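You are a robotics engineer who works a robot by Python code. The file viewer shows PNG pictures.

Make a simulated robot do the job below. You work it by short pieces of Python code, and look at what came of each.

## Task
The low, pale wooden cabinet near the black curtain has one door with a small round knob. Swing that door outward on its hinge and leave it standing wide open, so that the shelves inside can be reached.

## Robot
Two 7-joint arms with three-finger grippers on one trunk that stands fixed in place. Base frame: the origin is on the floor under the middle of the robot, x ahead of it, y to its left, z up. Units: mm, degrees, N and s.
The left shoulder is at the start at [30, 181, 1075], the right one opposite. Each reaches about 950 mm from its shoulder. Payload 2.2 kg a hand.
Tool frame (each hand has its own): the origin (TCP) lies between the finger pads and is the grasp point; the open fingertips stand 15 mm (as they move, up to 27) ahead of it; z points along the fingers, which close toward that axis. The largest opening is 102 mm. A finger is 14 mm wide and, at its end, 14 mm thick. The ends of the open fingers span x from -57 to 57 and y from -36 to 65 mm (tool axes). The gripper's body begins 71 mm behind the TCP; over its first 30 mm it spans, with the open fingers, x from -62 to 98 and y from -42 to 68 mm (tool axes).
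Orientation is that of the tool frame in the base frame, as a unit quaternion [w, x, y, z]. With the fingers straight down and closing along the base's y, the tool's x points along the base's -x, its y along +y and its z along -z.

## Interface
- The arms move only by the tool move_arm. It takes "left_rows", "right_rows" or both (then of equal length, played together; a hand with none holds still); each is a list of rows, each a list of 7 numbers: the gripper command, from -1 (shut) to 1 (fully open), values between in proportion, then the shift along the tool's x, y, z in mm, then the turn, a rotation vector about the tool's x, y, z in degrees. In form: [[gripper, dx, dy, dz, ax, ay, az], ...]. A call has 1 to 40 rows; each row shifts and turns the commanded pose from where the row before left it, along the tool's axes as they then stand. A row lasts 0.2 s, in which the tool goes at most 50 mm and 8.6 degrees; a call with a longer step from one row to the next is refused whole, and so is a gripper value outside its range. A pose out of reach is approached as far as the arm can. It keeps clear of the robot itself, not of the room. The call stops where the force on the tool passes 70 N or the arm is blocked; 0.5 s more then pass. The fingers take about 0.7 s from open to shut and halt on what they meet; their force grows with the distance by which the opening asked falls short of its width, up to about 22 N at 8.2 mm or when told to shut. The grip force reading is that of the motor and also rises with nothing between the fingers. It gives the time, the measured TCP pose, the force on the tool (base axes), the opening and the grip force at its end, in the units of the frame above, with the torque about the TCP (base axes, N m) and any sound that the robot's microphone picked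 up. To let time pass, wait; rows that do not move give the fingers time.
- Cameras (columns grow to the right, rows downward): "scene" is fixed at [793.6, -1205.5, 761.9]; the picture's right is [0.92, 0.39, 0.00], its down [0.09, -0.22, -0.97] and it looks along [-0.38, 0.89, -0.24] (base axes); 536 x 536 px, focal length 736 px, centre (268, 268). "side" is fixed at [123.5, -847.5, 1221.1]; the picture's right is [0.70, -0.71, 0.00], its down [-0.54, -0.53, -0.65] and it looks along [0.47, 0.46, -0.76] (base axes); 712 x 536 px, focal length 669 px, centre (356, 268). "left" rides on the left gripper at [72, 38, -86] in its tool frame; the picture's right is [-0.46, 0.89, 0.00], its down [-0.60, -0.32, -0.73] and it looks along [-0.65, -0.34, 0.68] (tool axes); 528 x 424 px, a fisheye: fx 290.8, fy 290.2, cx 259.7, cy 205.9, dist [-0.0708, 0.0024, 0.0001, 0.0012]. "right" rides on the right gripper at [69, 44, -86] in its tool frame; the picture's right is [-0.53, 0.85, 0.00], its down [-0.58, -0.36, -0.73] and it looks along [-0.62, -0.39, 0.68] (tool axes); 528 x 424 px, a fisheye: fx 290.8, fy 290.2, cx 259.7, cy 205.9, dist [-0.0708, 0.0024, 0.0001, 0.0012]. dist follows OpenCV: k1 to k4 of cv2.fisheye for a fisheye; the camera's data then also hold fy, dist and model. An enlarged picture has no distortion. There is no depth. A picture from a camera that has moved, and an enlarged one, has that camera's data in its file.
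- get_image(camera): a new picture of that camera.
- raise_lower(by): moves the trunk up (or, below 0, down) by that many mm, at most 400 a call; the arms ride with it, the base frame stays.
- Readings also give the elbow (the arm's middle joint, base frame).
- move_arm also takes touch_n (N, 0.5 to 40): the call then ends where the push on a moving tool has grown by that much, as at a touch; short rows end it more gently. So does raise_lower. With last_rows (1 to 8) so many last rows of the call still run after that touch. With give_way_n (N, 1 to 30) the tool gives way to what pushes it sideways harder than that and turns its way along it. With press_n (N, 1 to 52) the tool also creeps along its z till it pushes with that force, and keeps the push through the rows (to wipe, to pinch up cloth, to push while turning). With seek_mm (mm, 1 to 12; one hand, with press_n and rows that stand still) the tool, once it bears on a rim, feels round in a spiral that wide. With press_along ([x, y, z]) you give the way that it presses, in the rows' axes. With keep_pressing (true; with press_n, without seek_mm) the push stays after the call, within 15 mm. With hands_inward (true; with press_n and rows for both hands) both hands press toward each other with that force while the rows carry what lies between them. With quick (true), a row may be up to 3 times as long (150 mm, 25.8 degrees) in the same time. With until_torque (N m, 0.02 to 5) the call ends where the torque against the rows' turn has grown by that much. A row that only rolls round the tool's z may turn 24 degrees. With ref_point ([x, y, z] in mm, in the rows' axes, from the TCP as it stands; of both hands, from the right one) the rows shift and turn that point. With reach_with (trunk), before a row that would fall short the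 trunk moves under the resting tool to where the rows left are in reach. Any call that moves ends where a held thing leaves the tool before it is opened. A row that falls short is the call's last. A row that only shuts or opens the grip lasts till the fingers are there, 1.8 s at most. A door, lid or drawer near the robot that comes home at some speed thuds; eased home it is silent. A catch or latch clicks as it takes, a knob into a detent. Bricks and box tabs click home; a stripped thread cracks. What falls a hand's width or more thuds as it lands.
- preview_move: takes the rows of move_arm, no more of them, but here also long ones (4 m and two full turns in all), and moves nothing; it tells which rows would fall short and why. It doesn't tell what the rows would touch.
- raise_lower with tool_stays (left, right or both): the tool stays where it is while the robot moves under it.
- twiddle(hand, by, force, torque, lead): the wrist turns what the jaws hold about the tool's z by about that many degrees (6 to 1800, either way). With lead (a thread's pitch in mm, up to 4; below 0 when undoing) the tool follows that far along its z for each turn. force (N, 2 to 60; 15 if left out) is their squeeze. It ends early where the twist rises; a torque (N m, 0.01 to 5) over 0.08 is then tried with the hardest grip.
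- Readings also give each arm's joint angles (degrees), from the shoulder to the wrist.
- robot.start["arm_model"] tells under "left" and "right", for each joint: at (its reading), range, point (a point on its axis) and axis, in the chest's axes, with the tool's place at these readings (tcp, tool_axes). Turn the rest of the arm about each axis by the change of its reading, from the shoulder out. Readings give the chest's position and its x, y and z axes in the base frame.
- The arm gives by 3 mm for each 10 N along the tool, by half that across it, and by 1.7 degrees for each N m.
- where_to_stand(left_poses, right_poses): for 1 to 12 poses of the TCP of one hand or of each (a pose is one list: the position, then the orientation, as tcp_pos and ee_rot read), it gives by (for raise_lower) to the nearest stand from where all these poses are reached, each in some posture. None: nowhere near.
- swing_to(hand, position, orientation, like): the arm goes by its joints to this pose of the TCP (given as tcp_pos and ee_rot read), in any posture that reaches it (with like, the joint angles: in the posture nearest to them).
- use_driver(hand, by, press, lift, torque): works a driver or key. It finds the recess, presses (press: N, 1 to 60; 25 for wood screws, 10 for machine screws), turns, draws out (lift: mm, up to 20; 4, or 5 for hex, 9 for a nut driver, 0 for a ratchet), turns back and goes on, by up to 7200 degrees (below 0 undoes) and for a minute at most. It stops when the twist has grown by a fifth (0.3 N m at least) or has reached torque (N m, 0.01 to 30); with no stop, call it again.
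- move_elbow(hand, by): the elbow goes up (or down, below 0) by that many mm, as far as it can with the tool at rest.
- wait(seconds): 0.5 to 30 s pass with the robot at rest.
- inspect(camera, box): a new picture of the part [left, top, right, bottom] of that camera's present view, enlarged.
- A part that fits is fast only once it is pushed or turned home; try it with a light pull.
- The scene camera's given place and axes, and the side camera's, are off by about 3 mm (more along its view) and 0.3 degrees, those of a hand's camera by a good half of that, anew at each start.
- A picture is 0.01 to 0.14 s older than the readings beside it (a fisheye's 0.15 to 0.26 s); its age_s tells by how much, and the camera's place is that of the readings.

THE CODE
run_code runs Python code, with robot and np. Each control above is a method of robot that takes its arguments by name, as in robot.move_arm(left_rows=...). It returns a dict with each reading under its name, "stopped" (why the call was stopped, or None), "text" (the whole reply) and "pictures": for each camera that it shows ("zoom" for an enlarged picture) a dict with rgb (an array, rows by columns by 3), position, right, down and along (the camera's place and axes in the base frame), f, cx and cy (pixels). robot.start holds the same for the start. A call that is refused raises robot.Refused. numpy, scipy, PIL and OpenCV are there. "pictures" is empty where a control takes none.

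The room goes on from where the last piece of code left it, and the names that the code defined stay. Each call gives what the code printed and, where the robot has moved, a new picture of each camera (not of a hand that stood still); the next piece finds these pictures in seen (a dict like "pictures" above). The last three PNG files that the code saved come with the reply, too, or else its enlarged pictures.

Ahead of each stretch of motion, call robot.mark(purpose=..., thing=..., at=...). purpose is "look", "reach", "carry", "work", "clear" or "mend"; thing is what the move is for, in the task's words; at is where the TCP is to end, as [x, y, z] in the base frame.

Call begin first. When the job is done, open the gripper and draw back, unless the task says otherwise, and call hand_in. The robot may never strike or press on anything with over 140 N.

Request:
begin()

```text
The code runs in /workdir/runs/start0.
time: 0.0
left_tcp_pos: [492.1, -61.8, 716.7]
left_ee_rot: [-0.001, -0.001, 1.0, 0.0]
left_force: [0.5, 0.1, 0.4]
left_ft_torque: [-0.01, 0.0, -0.03]
left_width: 100.1
left_grasp_force: 0.0
left_joint angles: [-21.8, 55.3, 21.4, 84.3, -36.8, 32.1, 55.4]
left_elbow: [348.2, 101.1, 1226.5]
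right_tcp_pos: [362.7, -396.9, 691.7]
right_ee_rot: [0.0, 0.0, 1.0, 0.001]
right_force: [-0.1, 0.2, 0.1]
right_ft_torque: [0.03, -0.01, -0.01]
right_width: 99.4
right_grasp_force: 0.1
right_joint angles: [37.4, 11.0, 56.4, 85.2, -47.7, 21.5, 6.4]
right_elbow: [208.6, -382.4, 1232.9]
trunk travel left (down, up): [-159.0, 381.0]
chest position: [3.2, -2.1, 1073.0]
chest axes: [[1.0, 0.0002, -0.003], [-0.0002, 1.0, 0.0017], [0.003, -0.0017, 1.0]]
at 0 s; pictures: scene, right, left, side
```

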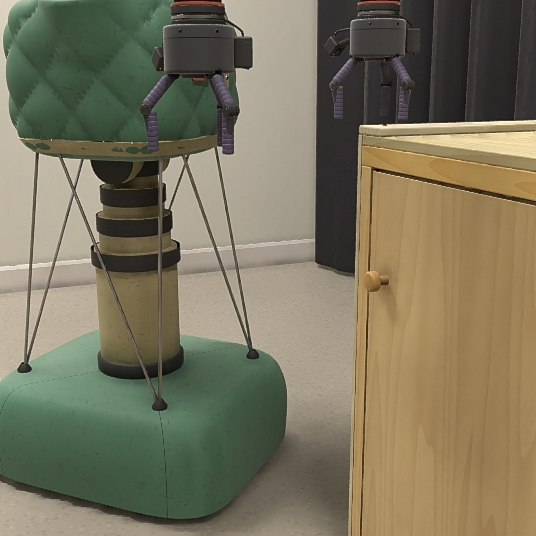

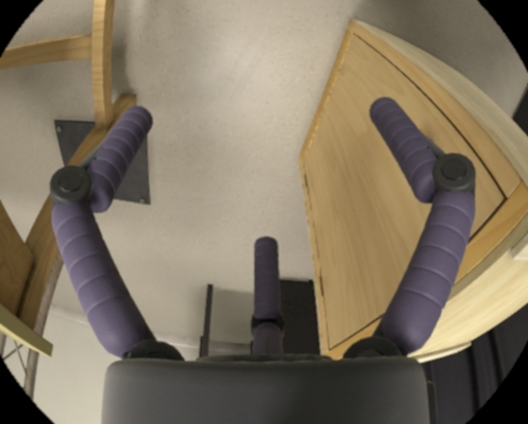

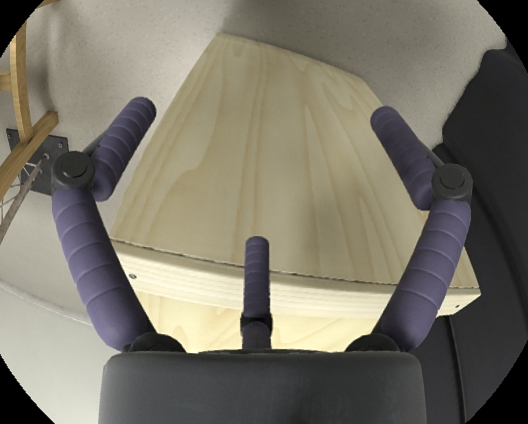

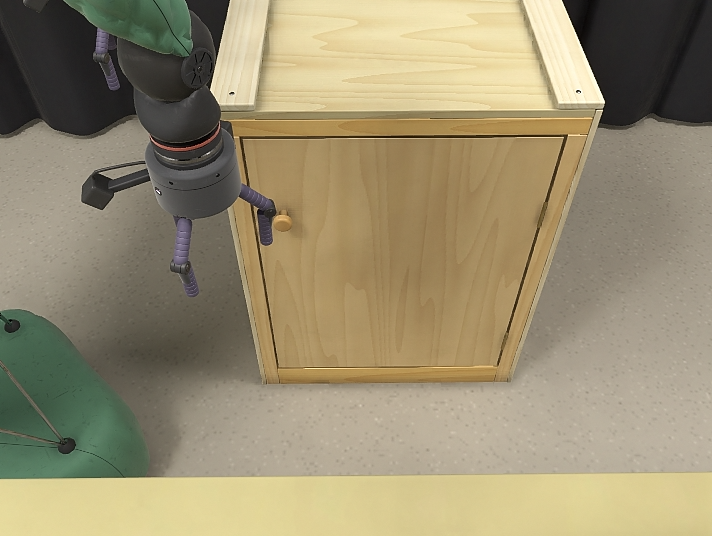

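```python
from PIL import Image
S=robot.start
print(S.keys())
for k,p in S['pictures'].items():
    print(k,{a:b for a,b in p.items() if a!='rgb'})
print(S['arm_model'])
z1=robot.inspect(camera='scene',box=[335,235,425,325])
z2=robot.inspect(camera='side',box=[230,165,340,275])
z3=robot.inspect(camera='side',box=[440,90,640,400])
for z in (z1,z2,z3):
    p=z['pictures']['zoom'];print(p['rgb'].shape,{a:b for a,b in p.items() if a!='rgb'})
```

```text
dict_keys(['stopped', 'text', 'time', 'left_tcp_pos', 'left_ee_rot', 'left_force', 'left_ft_torque', 'left_width', 'left_grasp_force', 'left_joint angles', 'left_elbow', 'right_tcp_pos', 'right_ee_rot', 'right_force', 'right_ft_torque', 'right_width', 'right_grasp_force', 'right_joint angles', 'right_elbow', 'trunk travel left (down, up)', 'chest position', 'chest axes', 'pictures', 'arm_model'])
scene {'position': array([  793.6, -1205.5,   761.9]), 'right': array([0.9214, 0.3885, 0.    ]), 'down': array([ 0.0942, -0.2233, -0.9702]), 'along': array([-0.3769,  0.894 , -0.2424]), 'f': 736.3, 'cx': 268.0, 'cy': 268.0, 'age_s': 0.049}
right {'position': array([ 295.6, -351.6,  776.9]), 'right': array([5.333e-01, 8.460e-01, 4.000e-04]), 'down': array([ 0.5781, -0.3649,  0.7298]), 'along': array([ 0.6175, -0.3889, -0.6836]), 'f': 290.8, 'cx': 259.7, 'cy': 205.9, 'fy': 290.2, 'dist': array([-0.0708,  0.0024,  0.0001,  0.0012]), 'model': 'fisheye', 'age_s': 0.206}
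left {'position': array([419.3, -22.6, 803.3]), 'right': array([4.663e-01, 8.846e-01, 2.000e-04]), 'down': array([ 0.6038, -0.3184,  0.7308]), 'along': array([ 0.6465, -0.3407, -0.6826]), 'f': 290.8, 'cx': 259.7, 'cy': 205.9, 'fy': 290.2, 'dist': array([-0.0708,  0.0024,  0.0001,  0.0012]), 'model': 'fisheye', 'age_s': 0.219}
side {'position': array([ 123.5, -847.5, 1221.1]), 'right': array([ 0.7001, -0.7141,  0.    ]), 'down': array([-0.5418, -0.5311, -0.6514]), 'along': array([ 0.4652,  0.456 , -0.7587]), 'f': 668.6, 'cx': 356.0, 'cy': 268.0, 'age_s': 0.028}
{'left': {'at': [-21.85, 55.26, 21.38, 84.27, -36.76, 32.13, 55.4], 'range': [[-129.0, 129.0], [-84.0, 118.0], [-26.0, 95.0], [2.0, 147.0], [-164.0, 164.0], [-115.0, 115.0], [-172.0, 172.0]], 'point': [[27.2, 125.3, -156.1], [26.8, 183.0, 1.1], [169.2, 166.1, 121.4], [346.3, 101.5, 152.3], [413.5, 44.6, 75.3], [485.4, -58.7, -123.1], [485.8, -58.9, -193.1]], 'axis': [[-0.0028, 0.3445, 0.9388], [0.3731, 0.8714, -0.3186], [0.3731, 0.8714, -0.3186], [0.3731, 0.8714, -0.3186], [-0.3062, 0.4398, 0.8443], [0.8231, 0.5679, 0.0026], [-0.0049, 0.0025, 1.0]], 'slides': [False, False, False, False, False, False, False], 'tcp': [486.5, -59.3, -351.6], 'tool_axes': [[-1.0, -0.0001, -0.0049], [-0.0001, 1.0, -0.0025], [0.0049, -0.0025, -1.0]]}, 'right': {'at': [37.42, 10.96, 56.42, 85.15, -47.69, 21.5, 6.42], 'range': [[-129.0, 129.0], [-84.0, 118.0], [-26.0, 95.0], [2.0, 147.0], [-164.0, 164.0], [-115.0, 115.0], [-172.0, 172.0]], 'point': [[27.2, -122.3, -155.7], [26.8, -179.4, 1.7], [54.5, -262.5, 167.2], [203.4, -382.2, 163.4], [271.0, -403.0, 70.3], [357.7, -393.8, -147.9], [358.1, -393.9, -217.9]], 'axis': [[0.0028, 0.3413, -0.94], [0.6068, 0.7465, 0.2729], [0.6068, 0.7465, 0.2729], [0.6068, 0.7465, 0.2729], [0.369, 0.0395,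 -0.9286], [-0.1121, 0.9937, -0.0023], [0.0052, -0.0017, -1.0]], 'slides': [False, False, False, False, False, False, False], 'tcp': [358.9, -394.2, -376.4], 'tool_axes': [[-1.0, -0.0003, -0.0052], [-0.0003, 1.0, -0.0017], [0.0052, -0.0017, -1.0]]}}
(536, 536, 3) {'position': array([  793.6, -1205.5,   761.9]), 'right': array([0.9214, 0.3885, 0.    ]), 'down': array([ 0.0942, -0.2233, -0.9702]), 'along': array([-0.3769,  0.894 , -0.2424]), 'f': 4385.2, 'cx': -399.0, 'cy': 196.5, 'age_s': 0.049}
(536, 712, 3) {'position': array([ 123.5, -847.5, 1221.1]), 'right': array([ 0.7001, -0.7141,  0.    ]), 'down': array([-0.5418, -0.5311, -0.6514]), 'along': array([ 0.4652,  0.456 , -0.7587]), 'f': 3257.9, 'cx': 702.0, 'cy': 501.9, 'age_s': 0.028}
(536, 712, 3) {'position': array([ 123.5, -847.5, 1221.1]), 'right': array([ 0.7001, -0.7141,  0.    ]), 'down': array([-0.5418, -0.5311, -0.6514]), 'along': array([ 0.4652,  0.456 , -0.7587]), 'f': 1156.0, 'cx': 96.5, 'cy': 307.8, 'age_s': 0.028}
at 0 s; pictures: 002_zoom.png, 003_zoom.png, 004_zoom.png
```

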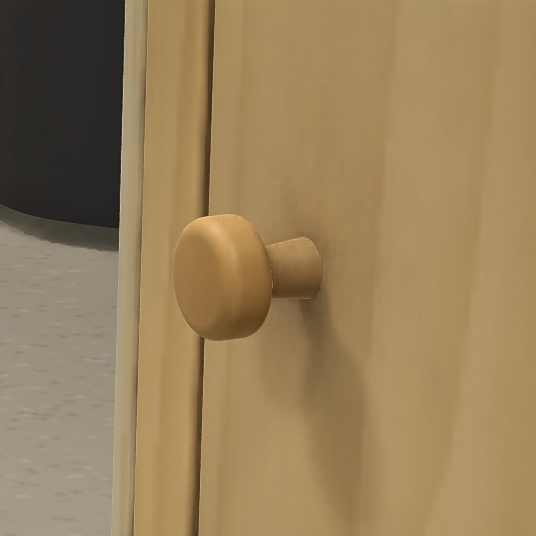

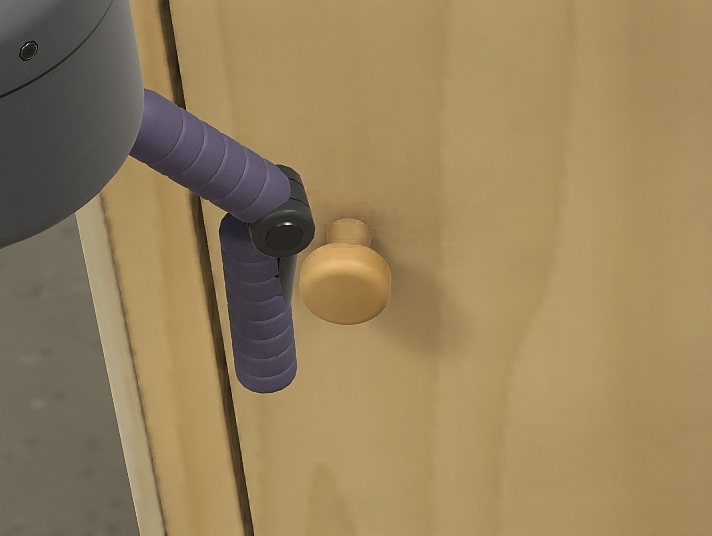

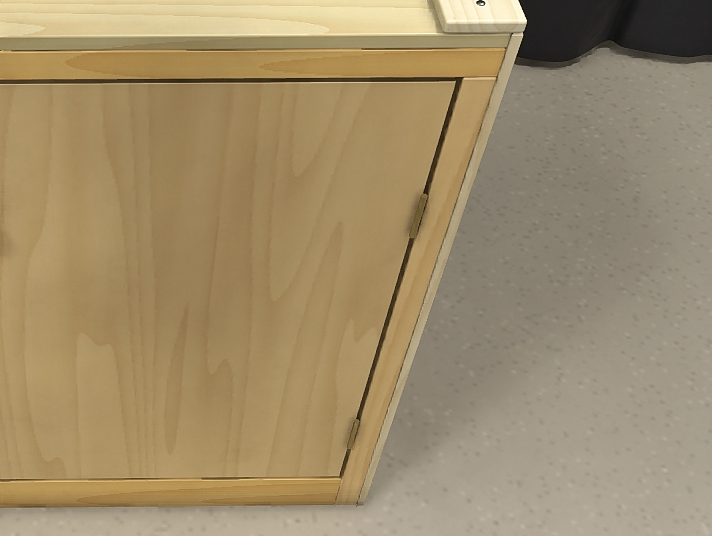

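```python
import cv2
from scipy.spatial.transform import Rotation as Rot
np.set_printoptions(precision=1,suppress=True)
def ray(p,u,v):
    if p.get('model')=='fisheye':
        K=np.array([[p['f'],0,p['cx']],[0,p['fy'],p['cy']],[0,0,1]])
        x,y=cv2.fisheye.undistortPoints(np.array([[[u,v]]],float),K,np.array(p['dist']))[0,0]
    else:
        x=(u-p['cx'])/p['f'];y=(v-p['cy'])/p['f']
    d=p['right']*x+p['down']*y+p['along']
    return np.array(p['position']),d/np.linalg.norm(d)
def tri(*rs):
    A=np.zeros((3,3));b=np.zeros(3)
    for o,d in rs:
        M=np.eye(3)-np.outer(d,d);A+=M;b+=M@o
    X=np.linalg.solve(A,b)
    return X,[round(float(np.linalg.norm(np.cross(X-o,d))),1) for o,d in rs]
def onplane(r,p0,n):
    o,d=r;return o+d*(np.dot(np.array(p0)-o,n)/np.dot(d,n))
def proj(p,X):
    v=np.array(X)-p['position'];c=np.array([v@p['right'],v@p['down'],v@p['along']])
    if p.get('model')=='fisheye':
        r=np.hypot(c[0],c[1]);th=np.arctan2(r,c[2]);k=p['dist']
        td=th*(1+k[0]*th**2+k[1]*th**4+k[2]*th**6+k[3]*th**8)
        return np.array([p['cx']+p['f']*td*c[0]/r,p['cy']+p['fy']*td*c[1]/r])
    return np.array([p['cx']+p['f']*c[0]/c[2],p['cy']+p['f']*c[1]/c[2]])
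P=S['pictures'];Z1,Z2,Z3=[z['pictures']['zoom'] for z in (z1,z2,z3)]
print('knob face',tri(ray(Z1,199,279),ray(Z2,345,295)))
print('knob base',tri(ray(Z1,304,267),ray(Z2,350,235)))
print('door TL',tri(ray(P['scene'],372,169),ray(P['side'],242,138)))
print('floor L',onplane(ray(P['side'],263,384),[0,0,0],[0,0,1]))
print('floor R',onplane(ray(P['side'],511,381),[0,0,0],[0,0,1]))
print('floor L r',onplane(ray(P['right'],353,19),[0,0,0],[0,0,1]))
print('floor R r',onplane(ray(P['right'],299,159),[0,0,0],[0,0,1]))
print('door TR',tri(ray(P['right'],329,349),ray(Z3,459,79)))
print('door TL',tri(ray(P['right'],506,198),ray(P['side'],242,138),ray(P['scene'],372,169)))
for k in ('right','left'):
    Image.fromarray(P[k]['rgb']).resize((1320,1060),Image.LANCZOS).save(k+'_big.png')
```

```text
knob face (array([ 547.4, -279. ,  504.6]), [1.4, 1.4])
knob base (array([ 566.3, -260. ,  504.5]), [1.8, 1.8])
door TL (array([ 533.8, -229.4,  649. ]), [1.6, 1.6])
floor L [ 507.1 -198.7    0. ]
floor R [ 876.8 -565.4    0. ]
floor L r [ 511.  -192.1    0. ]
floor R r [ 871.5 -556.9    0. ]
door TR (array([ 853.7, -537.2,  639. ]), [1.4, 1.4])
door TL (array([ 533. , -225.3,  646.3]), [3.4, 2.5, 3.5])
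at 0 s; pictures: right_big.png, left_big.png
```

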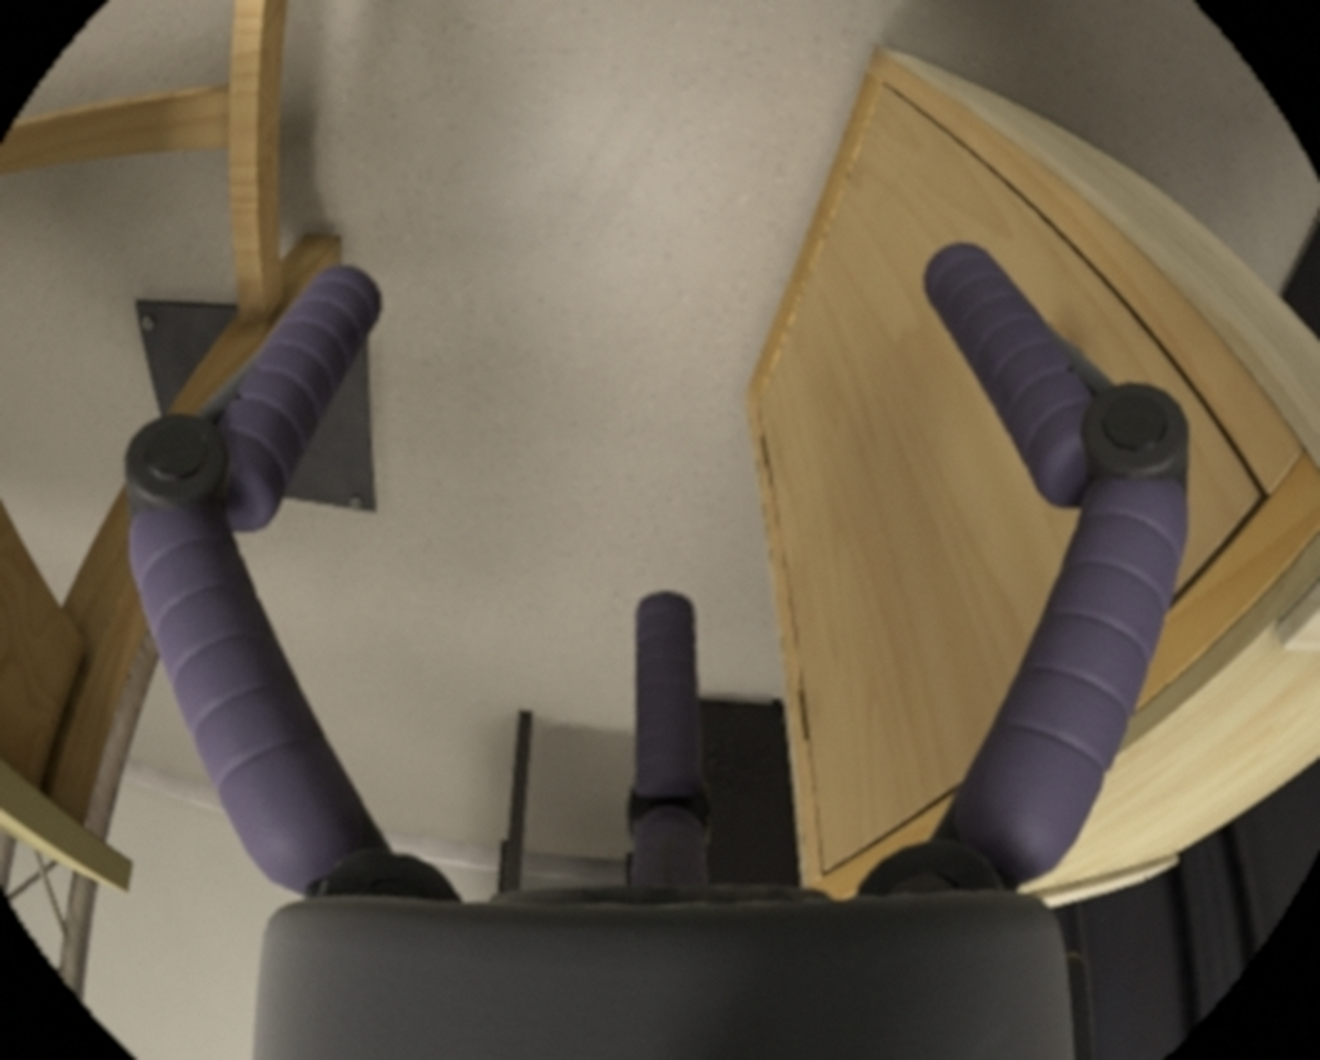

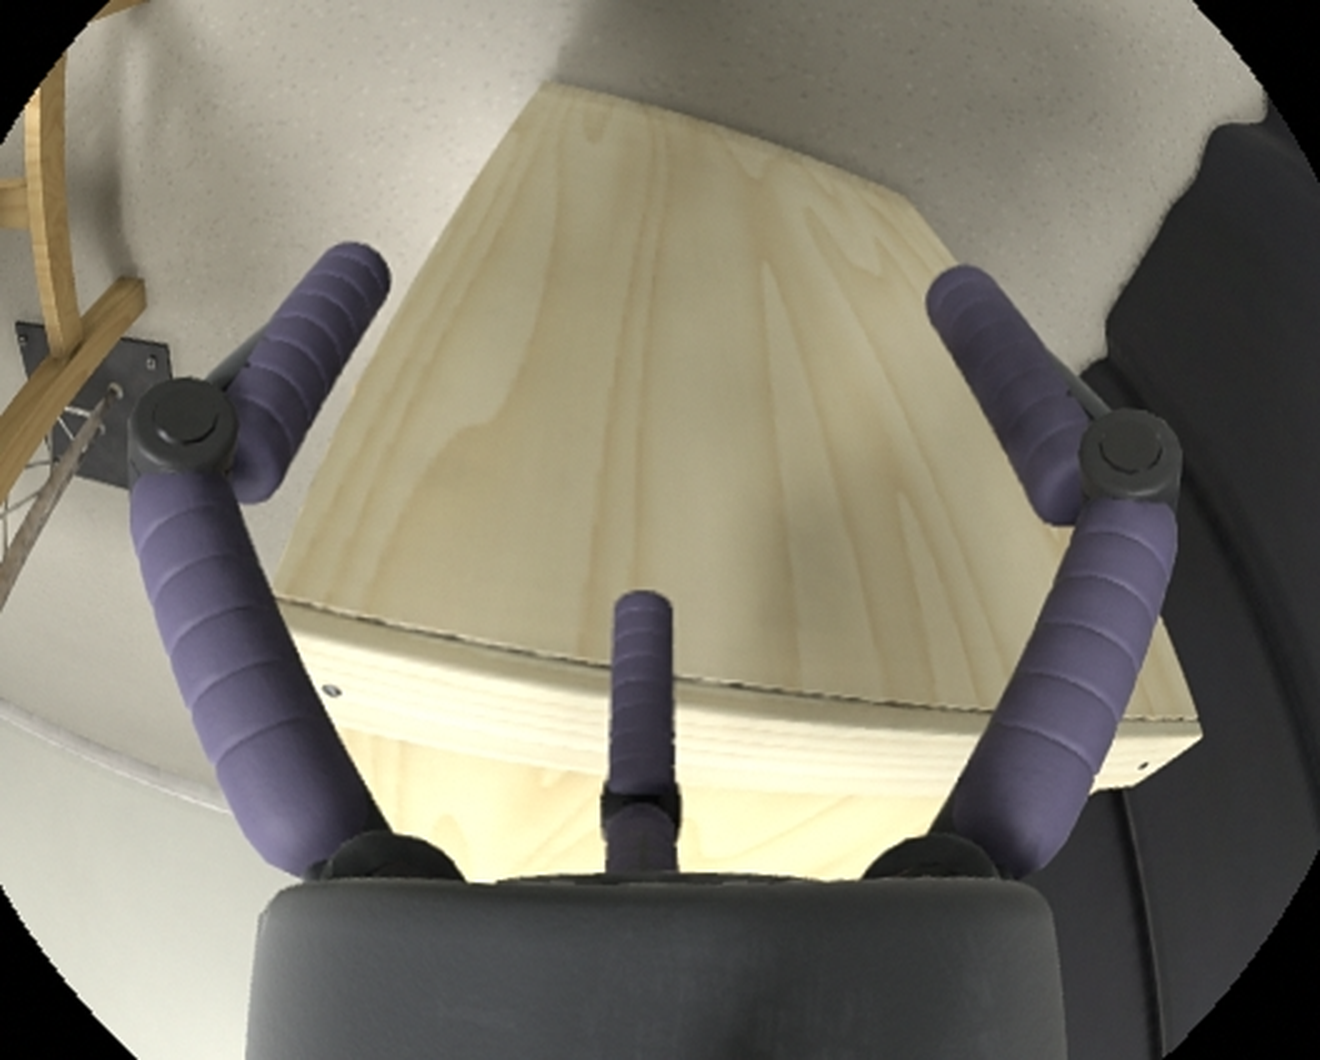

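```python
fl=lambda c,u,v,z=0:onplane(ray(P[c],u/2.5,v/2.5),[0,0,z],[0,0,1])
print('plate r',fl('right',138,301),fl('right',375,509))
print('plate l',fl('left',17,322),fl('left',167,344))
print('foot end',tri(ray(P['right'],325/2.5,238/2.5),ray(P['left'],130/2.5,280/2.5)))
print('foot/stretcher',tri(ray(P['right'],255/2.5,312/2.5),ray(P['left'],62/2.5,352/2.5)))
print('stretcher', fl('right',255,0,50),fl('right',230,120,50),fl('right',0,150,50))
for z in (400,500,600,700,750,800,900,1000):
    print(z,'corner',fl('right',131,862,z),fl('right',0,760,z),'side edge',onplane(ray(P['side'],0,479),[0,0,z],[0,0,1]),onplane(ray(P['side'],711,473),[0,0,z],[0,0,1]))
print('black',fl('right',700,700),fl('right',780,700),fl('right',525,712))
a=robot.inspect(camera='right',box=[0,0,200,200])
b=robot.inspect(camera='right',box=[0,190,200,424])
c=robot.inspect(camera='left',box=[0,0,160,260])
```

```text
plate r [  203.6 -1185.1     0. ] [  744.8 -1167.9    -0. ]
plate l [  206.3 -1186.6     0. ] [ 483.  -906.8    0. ]
foot end (array([ 356.9, -854.1,   17.5]), [0.7, 0.7])
foot/stretcher (array([ 349.9, -864.9,  194.4]), [3.1, 3.1])
stretcher [  62.2 -692.8   50. ] [ 151.5 -816.8   50. ] [ -172.3 -1136.8    50. ]
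400 corner [ 1379.7 -3993.7   400. ] [  487.6 -3159.3   400. ] side edge [  56.6 -278.2  400. ] [ 698.2 -921.2  400. ]
500 corner [ 1092.  -3027.3   500. ] [  436.7 -2414.4   500. ] side edge [  64.8 -347.5  500. ] [ 628.2 -912.2  500. ]
600 corner [  804.4 -2061.    600. ] [  385.7 -1669.4   600. ] side edge [  72.9 -416.8  600. ] [ 558.2 -903.2  600. ]
700 corner [  516.8 -1094.7   700. ] [ 334.8 -924.5  700. ] side edge [  81.  -486.2  700. ] [ 488.2 -894.3  700. ]
750 corner [ 373.  -611.5  750. ] [ 309.3 -552.   750. ] side edge [  85.1 -520.8  750. ] [ 453.2 -889.8  750. ]
800 corner [ 229.2 -128.4  800. ] [ 283.8 -179.5  800. ] side edge [  89.2 -555.5  800. ] [ 418.2 -885.3  800. ]
900 corner [-58.5 837.9 900. ] [232.9 565.4 900. ] side edge [  97.3 -624.9  900. ] [ 348.2 -876.3  900. ]
1000 corner [-346.1 1804.3 1000. ] [ 181.9 1310.4 1000. ] side edge [ 105.5 -694.2 1000. ] [ 278.2 -867.3 1000. ]
black [ 1571.8 -1021.5     0. ] [1678.5 -871.4    0. ] [ 1414.8 -1400.7     0. ]
at 0 s; pictures: 005_zoom.png, 006_zoom.png, 007_zoom.png
```

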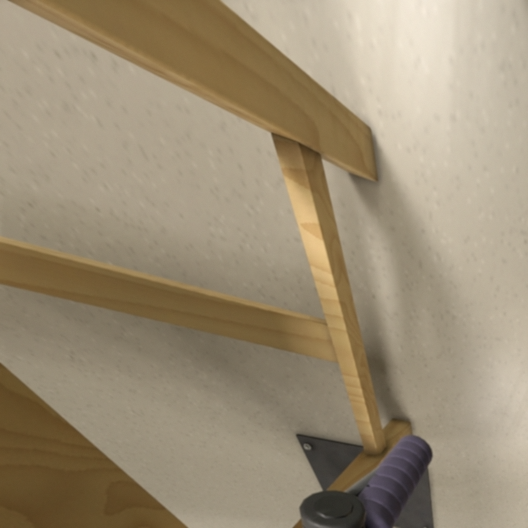

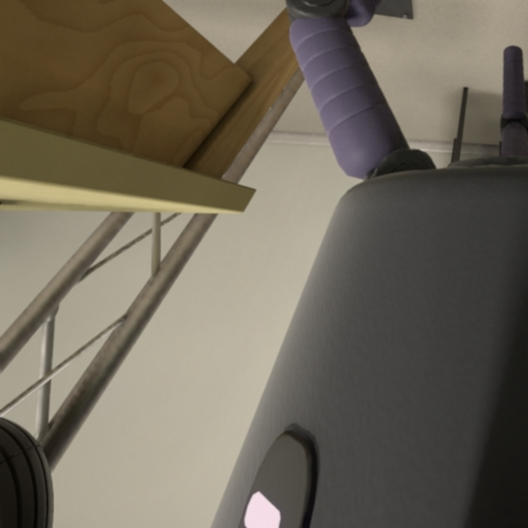

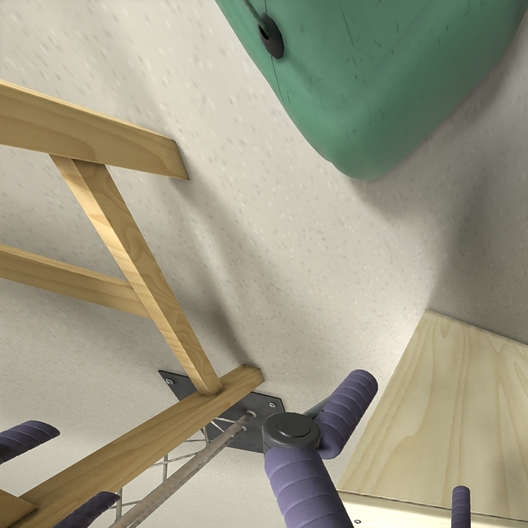

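```python
A,B,C=[z['pictures']['zoom'] for z in (a,b,c)]
o,d1=ray(P['side'],0,479);_,d2=ray(P['side'],711,473);nn=np.cross(d1,d2)
print('table corner',onplane(ray(B,245,212),o,nn),'edge',onplane(ray(B,0,178),o,nn))
print('leg1 foot',onplane(ray(A,378,181),[0,0,0],[0,0,1]),onplane(ray(C,190,180),[0,0,0],[0,0,1]))
print('pole foot',onplane(ray(C,250,414),[0,0,10],[0,0,1]))
TL=np.array([533.8,-229.4,649]);u=np.array([876.8-507.1,-565.4+198.7,0]);u/=np.linalg.norm(u);n=np.array([u[1],-u[0],0])
print(u.round(3).tolist(),n.round(3).tolist())
for nm,px in dict(TR=(458,80),h1=(419,215),h2=(353,434),BR=(341,477)).items():
    print(nm,onplane(ray(Z3,*px),TL,n))
KB=np.array([566.3,-260,504.5]);print('knob base off plane',(KB-TL)@n)
print('scene top edge',onplane(ray(P['scene'],535,204),TL,n),onplane(ray(P['scene'],372,169),TL,n))
H=np.array([848,-545.,0])
def Rz(a): return Rot.from_euler('z',a,degrees=True)
def quat(R):
    q=R.as_quat();return [q[3],q[0],q[1],q[2]]
def rq(q): return Rot.from_quat([q[1],q[2],q[3],q[0]])
def graspR(pitch,yaw,roll):
    z=Rz(yaw).apply(-n);z=z*np.cos(np.radians(pitch))+np.array([0,0,-1])*np.sin(np.radians(pitch))
    y=np.cross([0,0,1],z);y/=np.linalg.norm(y);x=np.cross(y,z)
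    return Rot.from_matrix(np.c_[x,y,z])*Rz(roll)
def arc(p,R,a): return H+Rz(a).apply(p-H),Rz(a)*R
KC=KB+n*21
for pitch in (0,10,20,30):
  for yaw in (0,-15):
    R=graspR(pitch,yaw,180);p=KC-R.apply([0,0,10])
    for amax in (80,90,100,110):
        poses=[list(arc(p,R,a_)[0])+quat(arc(p,R,a_)[1]) for a_ in np.linspace(0,amax,6)]
        r=robot.where_to_stand(right_poses=[[float(v) for v in q] for q in poses])
        print(pitch,yaw,amax,r['text'][:150])
```

```text
table corner [ 461.4 -895.5  745.8] edge [ 275.  -709.9  747.9]
leg1 foot [  54.4 -532.4    0. ] [  60.  -532.7    0. ]
pole foot [  466.5 -1089.7    10. ]
[0.71, -0.704, 0.0] [-0.704, -0.71, 0.0]
TR [ 846.2 -539.2  645.1]
h1 [ 846.8 -539.9  495.3]
h2 [ 846.1 -539.1  153. ]
BR [ 846.7 -539.8   64.4]
knob base off plane -1.1617233993014884
scene top edge [ 757.1 -450.9  648.8] [ 535.3 -230.9  650.4]
0 0 80 by: None
0 0 90 by: None
0 0 100 by: None
0 0 110 by: None
0 -15 80 by: None
0 -15 90 by: None
0 -15 100 by: None
0 -15 110 by: None
10 0 80 by: None
10 0 90 by: None
10 0 100 by: None
10 0 110 by: None
10 -15 80 by: None
10 -15 90 by: None
10 -15 100 by: None
10 -15 110 by: None
20 0 80 by: None
20 0 90 by: None
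20 0 100 by: None
20 0 110 by: None
20 -15 80 by: None
20 -15 90 by: None
20 -15 100 by: None
20 -15 110 by: None
30 0 80 by: None
30 0 90 by: None
30 0 100 by: None
30 0 110 by: None
30 -15 80 by: None
30 -15 90 by: None
30 -15 100 by: None
30 -15 110 by: None
at 0 s; pictures: scene, side
```

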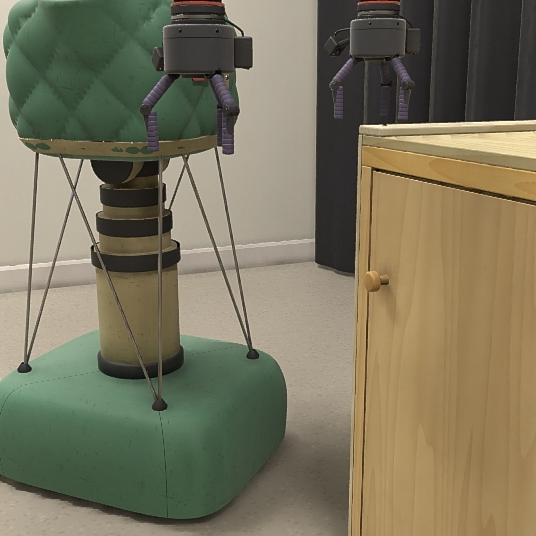

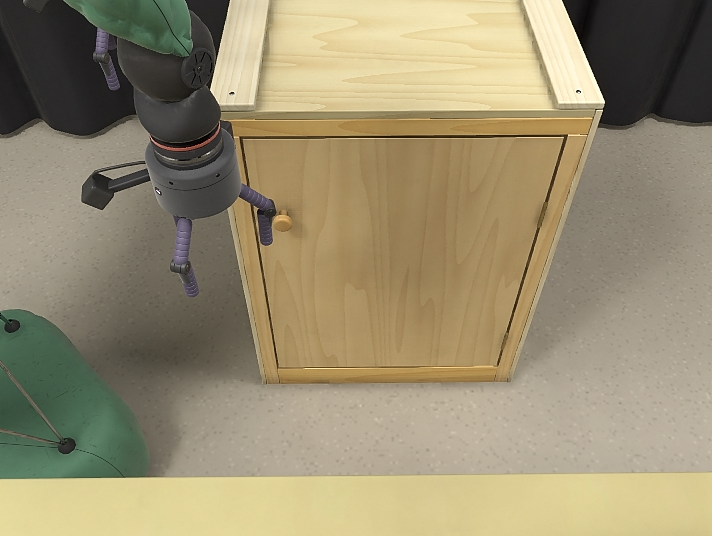

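```python
from scipy.optimize import least_squares
AM=S['arm_model'];CH=np.array(S['chest position']);CA=np.array(S['chest axes']).T
def fk(q,dz=0,hand='right',ch=None):
    m=AM[hand];R=np.eye(3);t=np.zeros(3);pts=[]
    for i in range(7):
        p=np.array(m['point'][i]);ax=np.array(m['axis'][i]);ax/=np.linalg.norm(ax)
        pts.append(R@p+t)
        Ri=Rot.from_rotvec(ax*np.radians(q[i]-m['at'][i])).as_matrix()
        t=t+R@(p-Ri@p);R=R@Ri
    c=(CH if ch is None else np.array(ch))+[0,0,dz]
    return c+CA@(R@np.array(m['tcp'])+t),CA@R@np.array(m['tool_axes']).T,[c+CA@p for p in pts]
def ik(p,R,q0,dz,hand='right',w=0.01):
    rg=np.array(AM[hand]['range'])
    def f(q):
        a,b,_=fk(q,dz,hand)
        return np.r_[a-p,(Rot.from_matrix(b)*R.inv()).as_rotvec()*200,w*(q-q0)]
    r=least_squares(f,np.clip(q0,rg[:,0]+1.1,rg[:,1]-1.1),bounds=(rg[:,0]+1,rg[:,1]-1),max_nfev=60)
    return r.x,np.linalg.norm(r.fun[:6])
q0=np.array(S['right_joint angles'])
print(fk(q0))
for pitch in (0,20):
    R=graspR(pitch,0,180);p=KC-R.apply([0,0,10]);q=q0
    for a_ in (0,20,40,60,70,80,90,100):
        pp,RR=arc(p,R,a_)
        q,e=ik(pp,RR,q,-155)
        r=robot.where_to_stand(right_poses=[[float(v) for v in list(pp)+quat(RR)]])
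        pts=fk(q,-155)[2]
        print(pitch,a_,pp,q,round(e,1),r['text'],'elbow',pts[3],'wr',pts[5])
```

```text
(array([ 360.8, -395.1,  694.6]), array([[-1., -0.,  0.],
       [-0.,  1.,  0.],
       [-0.,  0., -1.]]), [array([  30. , -124.1,  917. ]), array([  30. , -181.5, 1074.3]), array([  58.4, -264.9, 1239.5]), array([ 207.3, -384.5, 1235. ]), array([ 274.6, -405. , 1141.6]), array([ 360.5, -395.2,  923.1]), array([ 360.6, -395.2,  853.1])])
0 0 [ 544.5 -282.   504.5] [47.7 64.1 42.1 47.3 82.6 77.9 12.7] 0.0 by: -100.0 elbow [ 257.1 -413.9  826.9] wr [ 383.6 -444.2  504.5]
0 20 [ 472.8 -401.7  504.5] [57.5 80.6 20.4 30.5 55.4 99.4 31.8] 0.0 by: None elbow [ 224.3 -453.1  775. ] wr [ 377.1 -609.2  504.5]
0 40 [ 446.4 -538.6  504.5] [ 61.8 100.1 -11.5  21.1  43.1 114.   40.6] 69.5 by: None elbow [ 205.8 -467.3  744.4] wr [ 365.5 -719.7  566.5]
0 60 [ 468.5 -676.4  504.5] [ 61.5  93.  -11.5  17.8  26.7 111.1  32.1] 185.4 by: None elbow [ 210.2 -486.6  786.6] wr [ 375.8 -766.9  664.8]
0 70 [ 497.1 -740.3  504.5] [ 58.7  89.4 -11.5  17.8  13.9 105.   22.3] 243.6 by: None elbow [ 226.4 -486.7  812.2] wr [ 406.9 -767.   713.7]
0 80 [ 536.3 -798.3  504.5] [ 54.   87.2 -11.5  17.8  -3.7  97.1   8.3] 296.6 by: None elbow [ 252.2 -475.1  832.2] wr [ 456.4 -744.8  752.1]
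0 90 [ 585.  -848.5  504.5] [ 48.3  87.2 -11.5  17.8 -25.   88.5  -8.6] 341.1 by: None elbow [ 281.2 -453.1  839.7] wr [ 512.  -702.5  766.6]
0 100 [ 641.7 -889.6  504.5] [ 43.7  89.2 -11.5  17.8 -45.5  79.7 -24.8] 376.5 by: None elbow [ 303.3 -429.1  834.7] wr [ 554.5 -656.5  756.9]
20 0 [ 544.9 -281.6  507.9] [44.  44.9 55.9 50.9 79.5 57.2 17. ] 0.0 by: -100.0 elbow [ 252.1 -403.9  902.1] wr [ 393.7 -434.   586.1]
20 20 [ 473.1 -401.1  507.9] [55.  58.  37.5 38.8 46.8 79.1 30.8] 0.0 by: -100.0 elbow [ 226.  -459.1  864.3] wr [ 383.1 -596.1  586.1]
20 40 [ 446.5 -538.   507.9] [ 59.   98.  -11.5  17.7  31.2 109.3  38.3] 32.1 by: None elbow [ 223.  -465.2  759.9] wr [ 400.5 -725.8  613.3]
20 60 [ 468.3 -675.8  507.9] [ 58.5  90.6 -11.5  17.7  14.7 102.8  24.8] 140.6 by: None elbow [ 228.  -482.9  804.8] wr [ 409.9 -759.9  699.6]
20 70 [ 496.8 -739.7  507.9] [ 56.2  88.1 -11.5  17.8   4.4  96.4  15.9] 194.0 by: None elbow [ 240.4 -481.   823.5] wr [ 433.8 -756.2  735.6]
20 80 [ 535.9 -797.8  507.9] [ 53.   86.7 -11.5  17.8  -7.4  88.6   5.8] 243.7 by: None elbow [ 257.3 -472.4  836.5] wr [ 466.2 -739.7  760.4]
20 90 [ 584.6 -848.1  507.9] [ 49.5  86.6 -11.5  17.8 -20.1  80.1  -4.8] 288.3 by: None elbow [ 275.5 -459.   842.3] wr [ 501.  -713.9  771.6]
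20 100 [ 641.2 -889.2  507.9] [ 46.2  87.4 -11.5  17.8 -32.7  71.5 -15. ] 327.6 by: None elbow [ 291.7 -443.6  841.9] wr [ 532.2 -684.3  770.8]
at 0 s; pictures: scene, side
```

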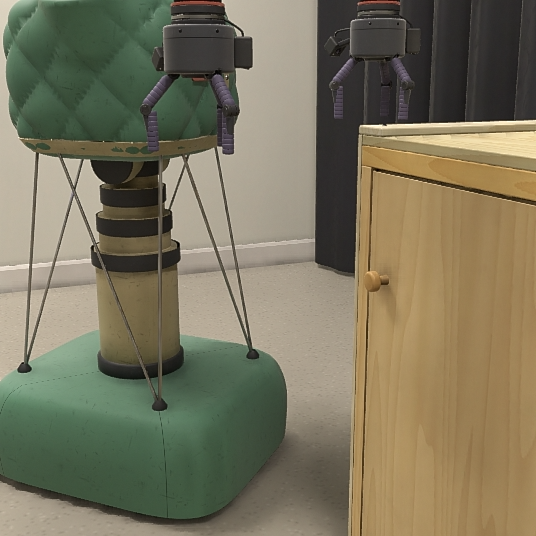

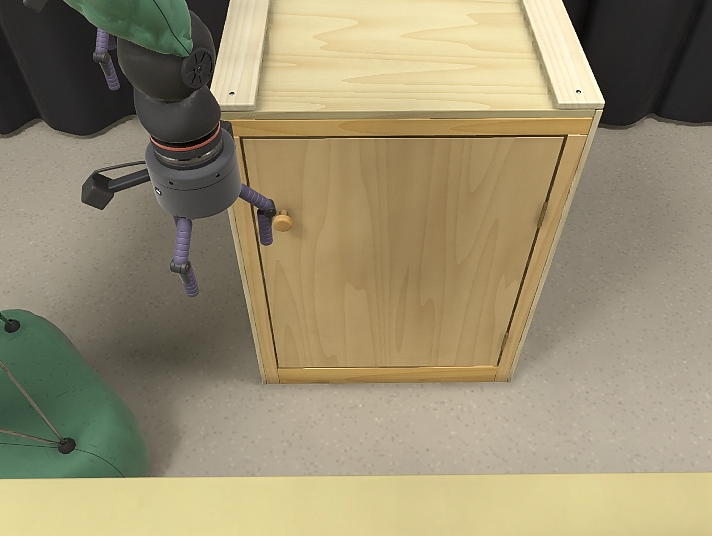

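```python
R0=rq(S['right_ee_rot'])
H=np.array([846.5,-539.6,0])+n*3
for pitch,yaw in ((0,0),(10,0),(8,-8),(10,-10),(0,-12),(15,0),(12,-6)):
    rolls=np.arange(0,360,5);ro=rolls[np.argmin([(graspR(pitch,yaw,r_)*R0.inv()).magnitude() for r_ in rolls])]
    R=graspR(pitch,yaw,ro);p=KB+n*22-R.apply([0,0,13]);q=q0
    out=[]
    for a_ in range(0,44,2):
        pp,RR=arc(p,R,a_);q,e=ik(pp,RR,q,-150)
        if e>0.5:break
        pts=fk(q,-150)[2]
        out.append((a_,q.copy(),round(np.linalg.norm(pts[5]-pts[1]))))
    print(pitch,yaw,ro,out[0],out[-2],out[-1])
# push poses: fingertips on inner face
def door(a_): return Rz(a_).apply(-u),Rz(a_).apply(n)
sh=np.array([30,-181.5,924])
for a_,tilt in ((25,15),(45,25),(70,40),(90,50),(95,55),(100,55),(105,60)):
    e_,m_=door(a_)
    for r_ in (300,350,390):
        tip=H+e_*r_-m_*24+[0,0,615];z=m_*np.sin(np.radians(tilt))+np.array([0,0,-1])*np.cos(np.radians(tilt))
        print(a_,r_,tip,round(np.linalg.norm(tip-z*255-sh)),end=' | ')
    print()
print('cab top corner',tri(ray(P['scene'],360,126),ray(P['left'],272/2.5,597/2.5)), onplane(ray(P['scene'],360,126),TL,n),onplane(ray(P['side'],400,111),TL,n))
```

```text
0 0 45 (0, array([ 48.3,  68. ,  33.4,  54.2, -97.5, -77.9,  55.6]), 608) (22, array([  58.2,   88.1,    9.9,   30.2, -126.3, -102.9,   78.8]), 705) (24, array([  58.7,   94.6,    3.8,   24.5, -127.2, -107.5,   82.5]), 717)
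10 0 45 (0, array([ 46.8,  59.8,  36. ,  60.8, -97.7, -67.3,  55.1]), 580) (26, array([  58.2,   84. ,    8.8,   31.8, -134.9,  -99.2,   79.6]), 704) (28, array([  58.5,   90.9,    2.7,   25.4, -135.9, -104.6,   82.7]), 717)
8 -8 35 (0, array([ 47.2,  57.2,  42.5,  60.9, -87.7, -68.3,  38.8]), 562) (28, array([  60.5,   81.7,   12.5,   32.1, -130.5,  -97.8,   68.8]), 699) (30, array([  60.8,   88. ,    6.6,   26.4, -131.6, -102.5,   72.1]), 713)
10 -10 35 (0, array([ 46.7,  54.8,  44.4,  62.5, -84.8, -66.1,  37.1]), 550) (30, array([  61.1,   81.9,   11.4,   31.1, -131.8,  -97.7,   69.8]), 702) (32, array([  61.4,   89.2,    4.7,   24.8, -132.8, -102.9,   73.3]), 716)
0 -12 35 (0, array([ 48.2,  62.2,  43.3,  56.5, -83.7, -76.6,  36.2]), 574) (28, array([  62. ,   87.9,   10.8,   27.3, -123.5, -103.2,   70. ]), 707) (30, array([  62.3,   97. ,    1.7,   20.8, -123.9, -108.3,   75.1]), 721)
15 0 45 (0, array([ 45.8,  56.3,  36.6,  64. , -97.6, -62. ,  55.3]), 568) (28, array([  58. ,   82.3,    7.9,   32.6, -139. ,  -97.3,   79.8]), 704) (30, array([  58.3,   89.4,    1.8,   25.8, -140.1, -103.1,   82.6]), 718)
12 -6 40 (0, array([ 46.5,  55.3,  41.1,  63.4, -89.8, -64.2,  45.2]), 557) (30, array([  60. ,   84.6,    7.6,   29.5, -135.2,  -99.5,   76. ]), 708) (32, array([  60.3,   94.4,   -1.4,   21.5, -135.8, -106. ,   80.2]), 722)
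25 300 [ 570.2 -417.7  615. ] 592 | 25 350 [ 523.1 -400.8  615. ] 543 | 25 390 [ 485.5 -387.3  615. ] 503 | 
45 300 [ 544.3 -519.   615. ] 568 | 45 350 [ 494.3 -519.2  615. ] 524 | 45 390 [ 454.3 -519.3  615. ] 489 | 
70 300 [ 562.8 -647.9  615. ] 573 | 70 350 [ 517.6 -669.2  615. ] 550 | 70 390 [ 481.4 -686.3  615. ] 534 | 
90 300 [ 616.1 -737.8  615. ] 630 | 90 350 [ 580.9 -773.3  615. ] 630 | 90 390 [ 552.7 -801.7  615. ] 634 | 
95 300 [ 634. -757.  615.] 647 | 95 350 [ 602.1 -795.4  615. ] 653 | 95 390 [ 576.5 -826.2  615. ] 661 | 
100 300 [ 653.6 -774.5  615. ] 675 | 100 350 [ 625.1 -815.6  615. ] 686 | 100 390 [ 602.3 -848.4  615. ] 698 | 
105 300 [ 674.6 -790.2  615. ] 698 | 105 350 [ 649.8 -833.6  615. ] 714 | 105 390 [ 629.9 -868.4  615. ] 730 | 
cab top corner (array([ 498.6, -176.2,  703.4]), [2.6, 2.6]) [ 509.5 -205.3  705.8] [ 684.3 -378.7  689. ]
at 0 s; pictures: none, as the robot has not moved
```

```python
from scipy.spatial.transform import Slerp
RG=graspR(10,-8,35);PG=KB+n*22-RG.apply([0,0,13]);PRE=PG-RG.apply([0,0,50])
def rows_for(p,R,poses,grips):
    rows=[]
    for (p1,R1),g in zip(poses,grips):
        rows.append([float(g)]+[float(v) for v in R.inv().apply(p1-p)]+[float(v) for v in (R.inv()*R1).as_rotvec(degrees=True)])
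        p,R=p1,R1
    return rows
def cur(r): return np.array(r['right_tcp_pos']),rq(r['right_ee_rot'])
def mx(rows):
    a=np.array(rows);return len(a),np.linalg.norm(a[:,1:4],axis=1).max(),np.linalg.norm(a[:,4:],axis=1).max()
def ease(N,k=0.25):
    t=(np.arange(N)+.5)/N;v=np.minimum(1,np.minimum(t,1-t)/k);return np.cumsum(v)/v.sum()*(1-1e-12)
def bez(pts,s):
    pts=[np.array(p,float) for p in pts]
    while len(pts)>1: pts=[a*(1-s)+b*s for a,b in zip(pts,pts[1:])]
    return pts[0]
robot.mark(purpose='reach',thing='small round knob of the cabinet door',at=[float(v) for v in PG])
r=robot.raise_lower(by=-150,tool_stays='left');print(r['text'])
p,R=cur(r);sl=Slerp([0,1],Rot.concatenate([R,RG]));ss=ease(15)
poses=[(bez([p,PRE-RG.apply([0,0,60]),PRE],s),sl(s)) for s in ss]
rows=rows_for(p,R,poses,[1-0.85*s for s in ss]);print(mx(rows),PRE,PG)
print(robot.preview_move(right_rows=rows)['text'])
```

```text
time: 2.8
left_tcp_pos: [490.5, -61.1, 718.5]
left_ee_rot: [-0.001, -0.001, 1.0, 0.001]
left_force: [-0.1, 0.4, -0.2]
left_ft_torque: [0.02, 0.0, -0.01]
left_width: 100.1
left_grasp_force: 0.0
left_joint angles: [-27.2, 41.0, 15.6, 91.4, -25.9, 44.4, 47.8]
left_elbow: [296.0, 127.3, 1171.7]
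right_tcp_pos: [362.8, -396.5, 544.1]
right_ee_rot: [-0.001, 0.0, 1.0, 0.002]
right_force: [-0.4, 0.3, 0.2]
right_ft_torque: [0.02, 0.02, 0.01]
right_width: 99.4
right_grasp_force: 0.1
right_joint angles: [37.5, 11.1, 56.6, 84.9, -47.5, 21.6, 6.2]
right_elbow: [206.3, -384.4, 1086.5]
trunk travel left (down, up): [-9.0, 531.0]
chest position: [1.2, -1.9, 924.7]
chest axes: [[1.0, 0.0, -0.0028], [0.0, 1.0, 0.0016], [0.0028, -0.0016, 1.0]]
(15, np.float64(16.713986432938917), np.float64(7.099150197955642)) [ 501.4 -313.2  515.4] [ 540.6 -283.4  506.8]
every row is in reach
at 3 s; pictures: scene, right, side
```

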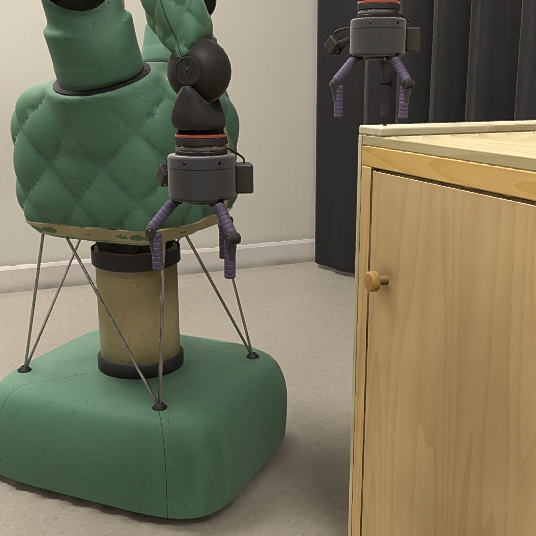

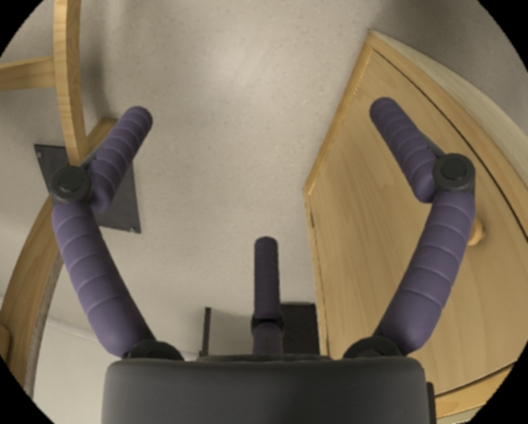

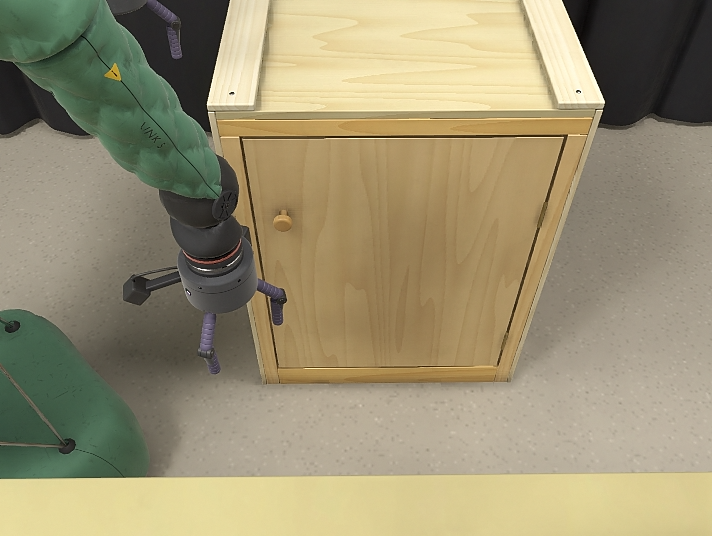

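```python
r=robot.move_arm(right_rows=rows);print(r['text'])
pc=r['pictures']['right'] if 'right' in r['pictures'] else robot.get_image(camera='right')['pictures']['right']
print('knob face predicted',proj(pc,KB+n*28),'base',proj(pc,KB))
k=proj(pc,KB+n*20)
zz=robot.inspect(camera='right',box=[int(k[0]-70),int(k[1]-70),int(k[0]+70),int(k[1]+50)])['pictures']['zoom']
print(proj(zz,KB+n*28),proj(zz,KB))
zs=robot.inspect(camera='scene',box=[260,200,420,360])['pictures']['zoom']
zd=robot.inspect(camera='side',box=[200,180,360,330])['pictures']['zoom']
p,R=cur(r)
for z_ in (zs,zd):
    print([proj(z_,p+R.apply([(r['right_width']/2+7)*np.cos(np.radians(t)),(r['right_width']/2+7)*np.sin(np.radians(t)),19])) for t in (90,210,330)])
```

```text
time: 8.4
left_tcp_pos: [490.7, -62.9, 718.1]
left_ee_rot: [-0.001, -0.001, 1.0, 0.001]
left_force: [0.8, 0.1, -0.4]
left_ft_torque: [0.0, 0.0, 0.01]
left_width: 100.1
left_grasp_force: 0.0
left_joint angles: [-27.2, 43.4, 10.6, 94.5, -26.1, 44.0, 48.1]
left_elbow: [300.3, 123.8, 1171.1]
right_tcp_pos: [500.7, -311.9, 515.3]
right_ee_rot: [0.519, -0.016, 0.766, 0.378]
right_force: [-0.3, 0.5, 0.4]
right_ft_torque: [-0.02, 0.0, 0.03]
right_width: 58.1
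right_grasp_force: 0.0
right_joint angles: [52.3, 38.7, 78.7, 32.0, 83.0, 68.9, -129.5]
right_elbow: [193.0, -387.9, 878.7]
right joints allow a turn about the tool's z of: [320.0, -50.0]
trunk travel left (down, up): [-9.0, 531.0]
chest position: [3.4, -2.3, 921.1]
chest axes: [[1.0, 0.0, -0.0029], [0.0, 1.0, 0.0017], [0.0029, -0.0017, 1.0]]
knob face predicted [259.5 123. ] base [269.   99.8]
[254.  360.4] [285.9 275.6]
[array([253. , 196.6]), array([305.1, 246.4]), array([248.7, 348.6])]
[array([266.5, 165.8]), array([419.6, 190.4]), array([339.1, 282. ])]
at 8 s; pictures: scene, right, side, 063_zoom.png, 064_zoom.png, 065_zoom.png
```

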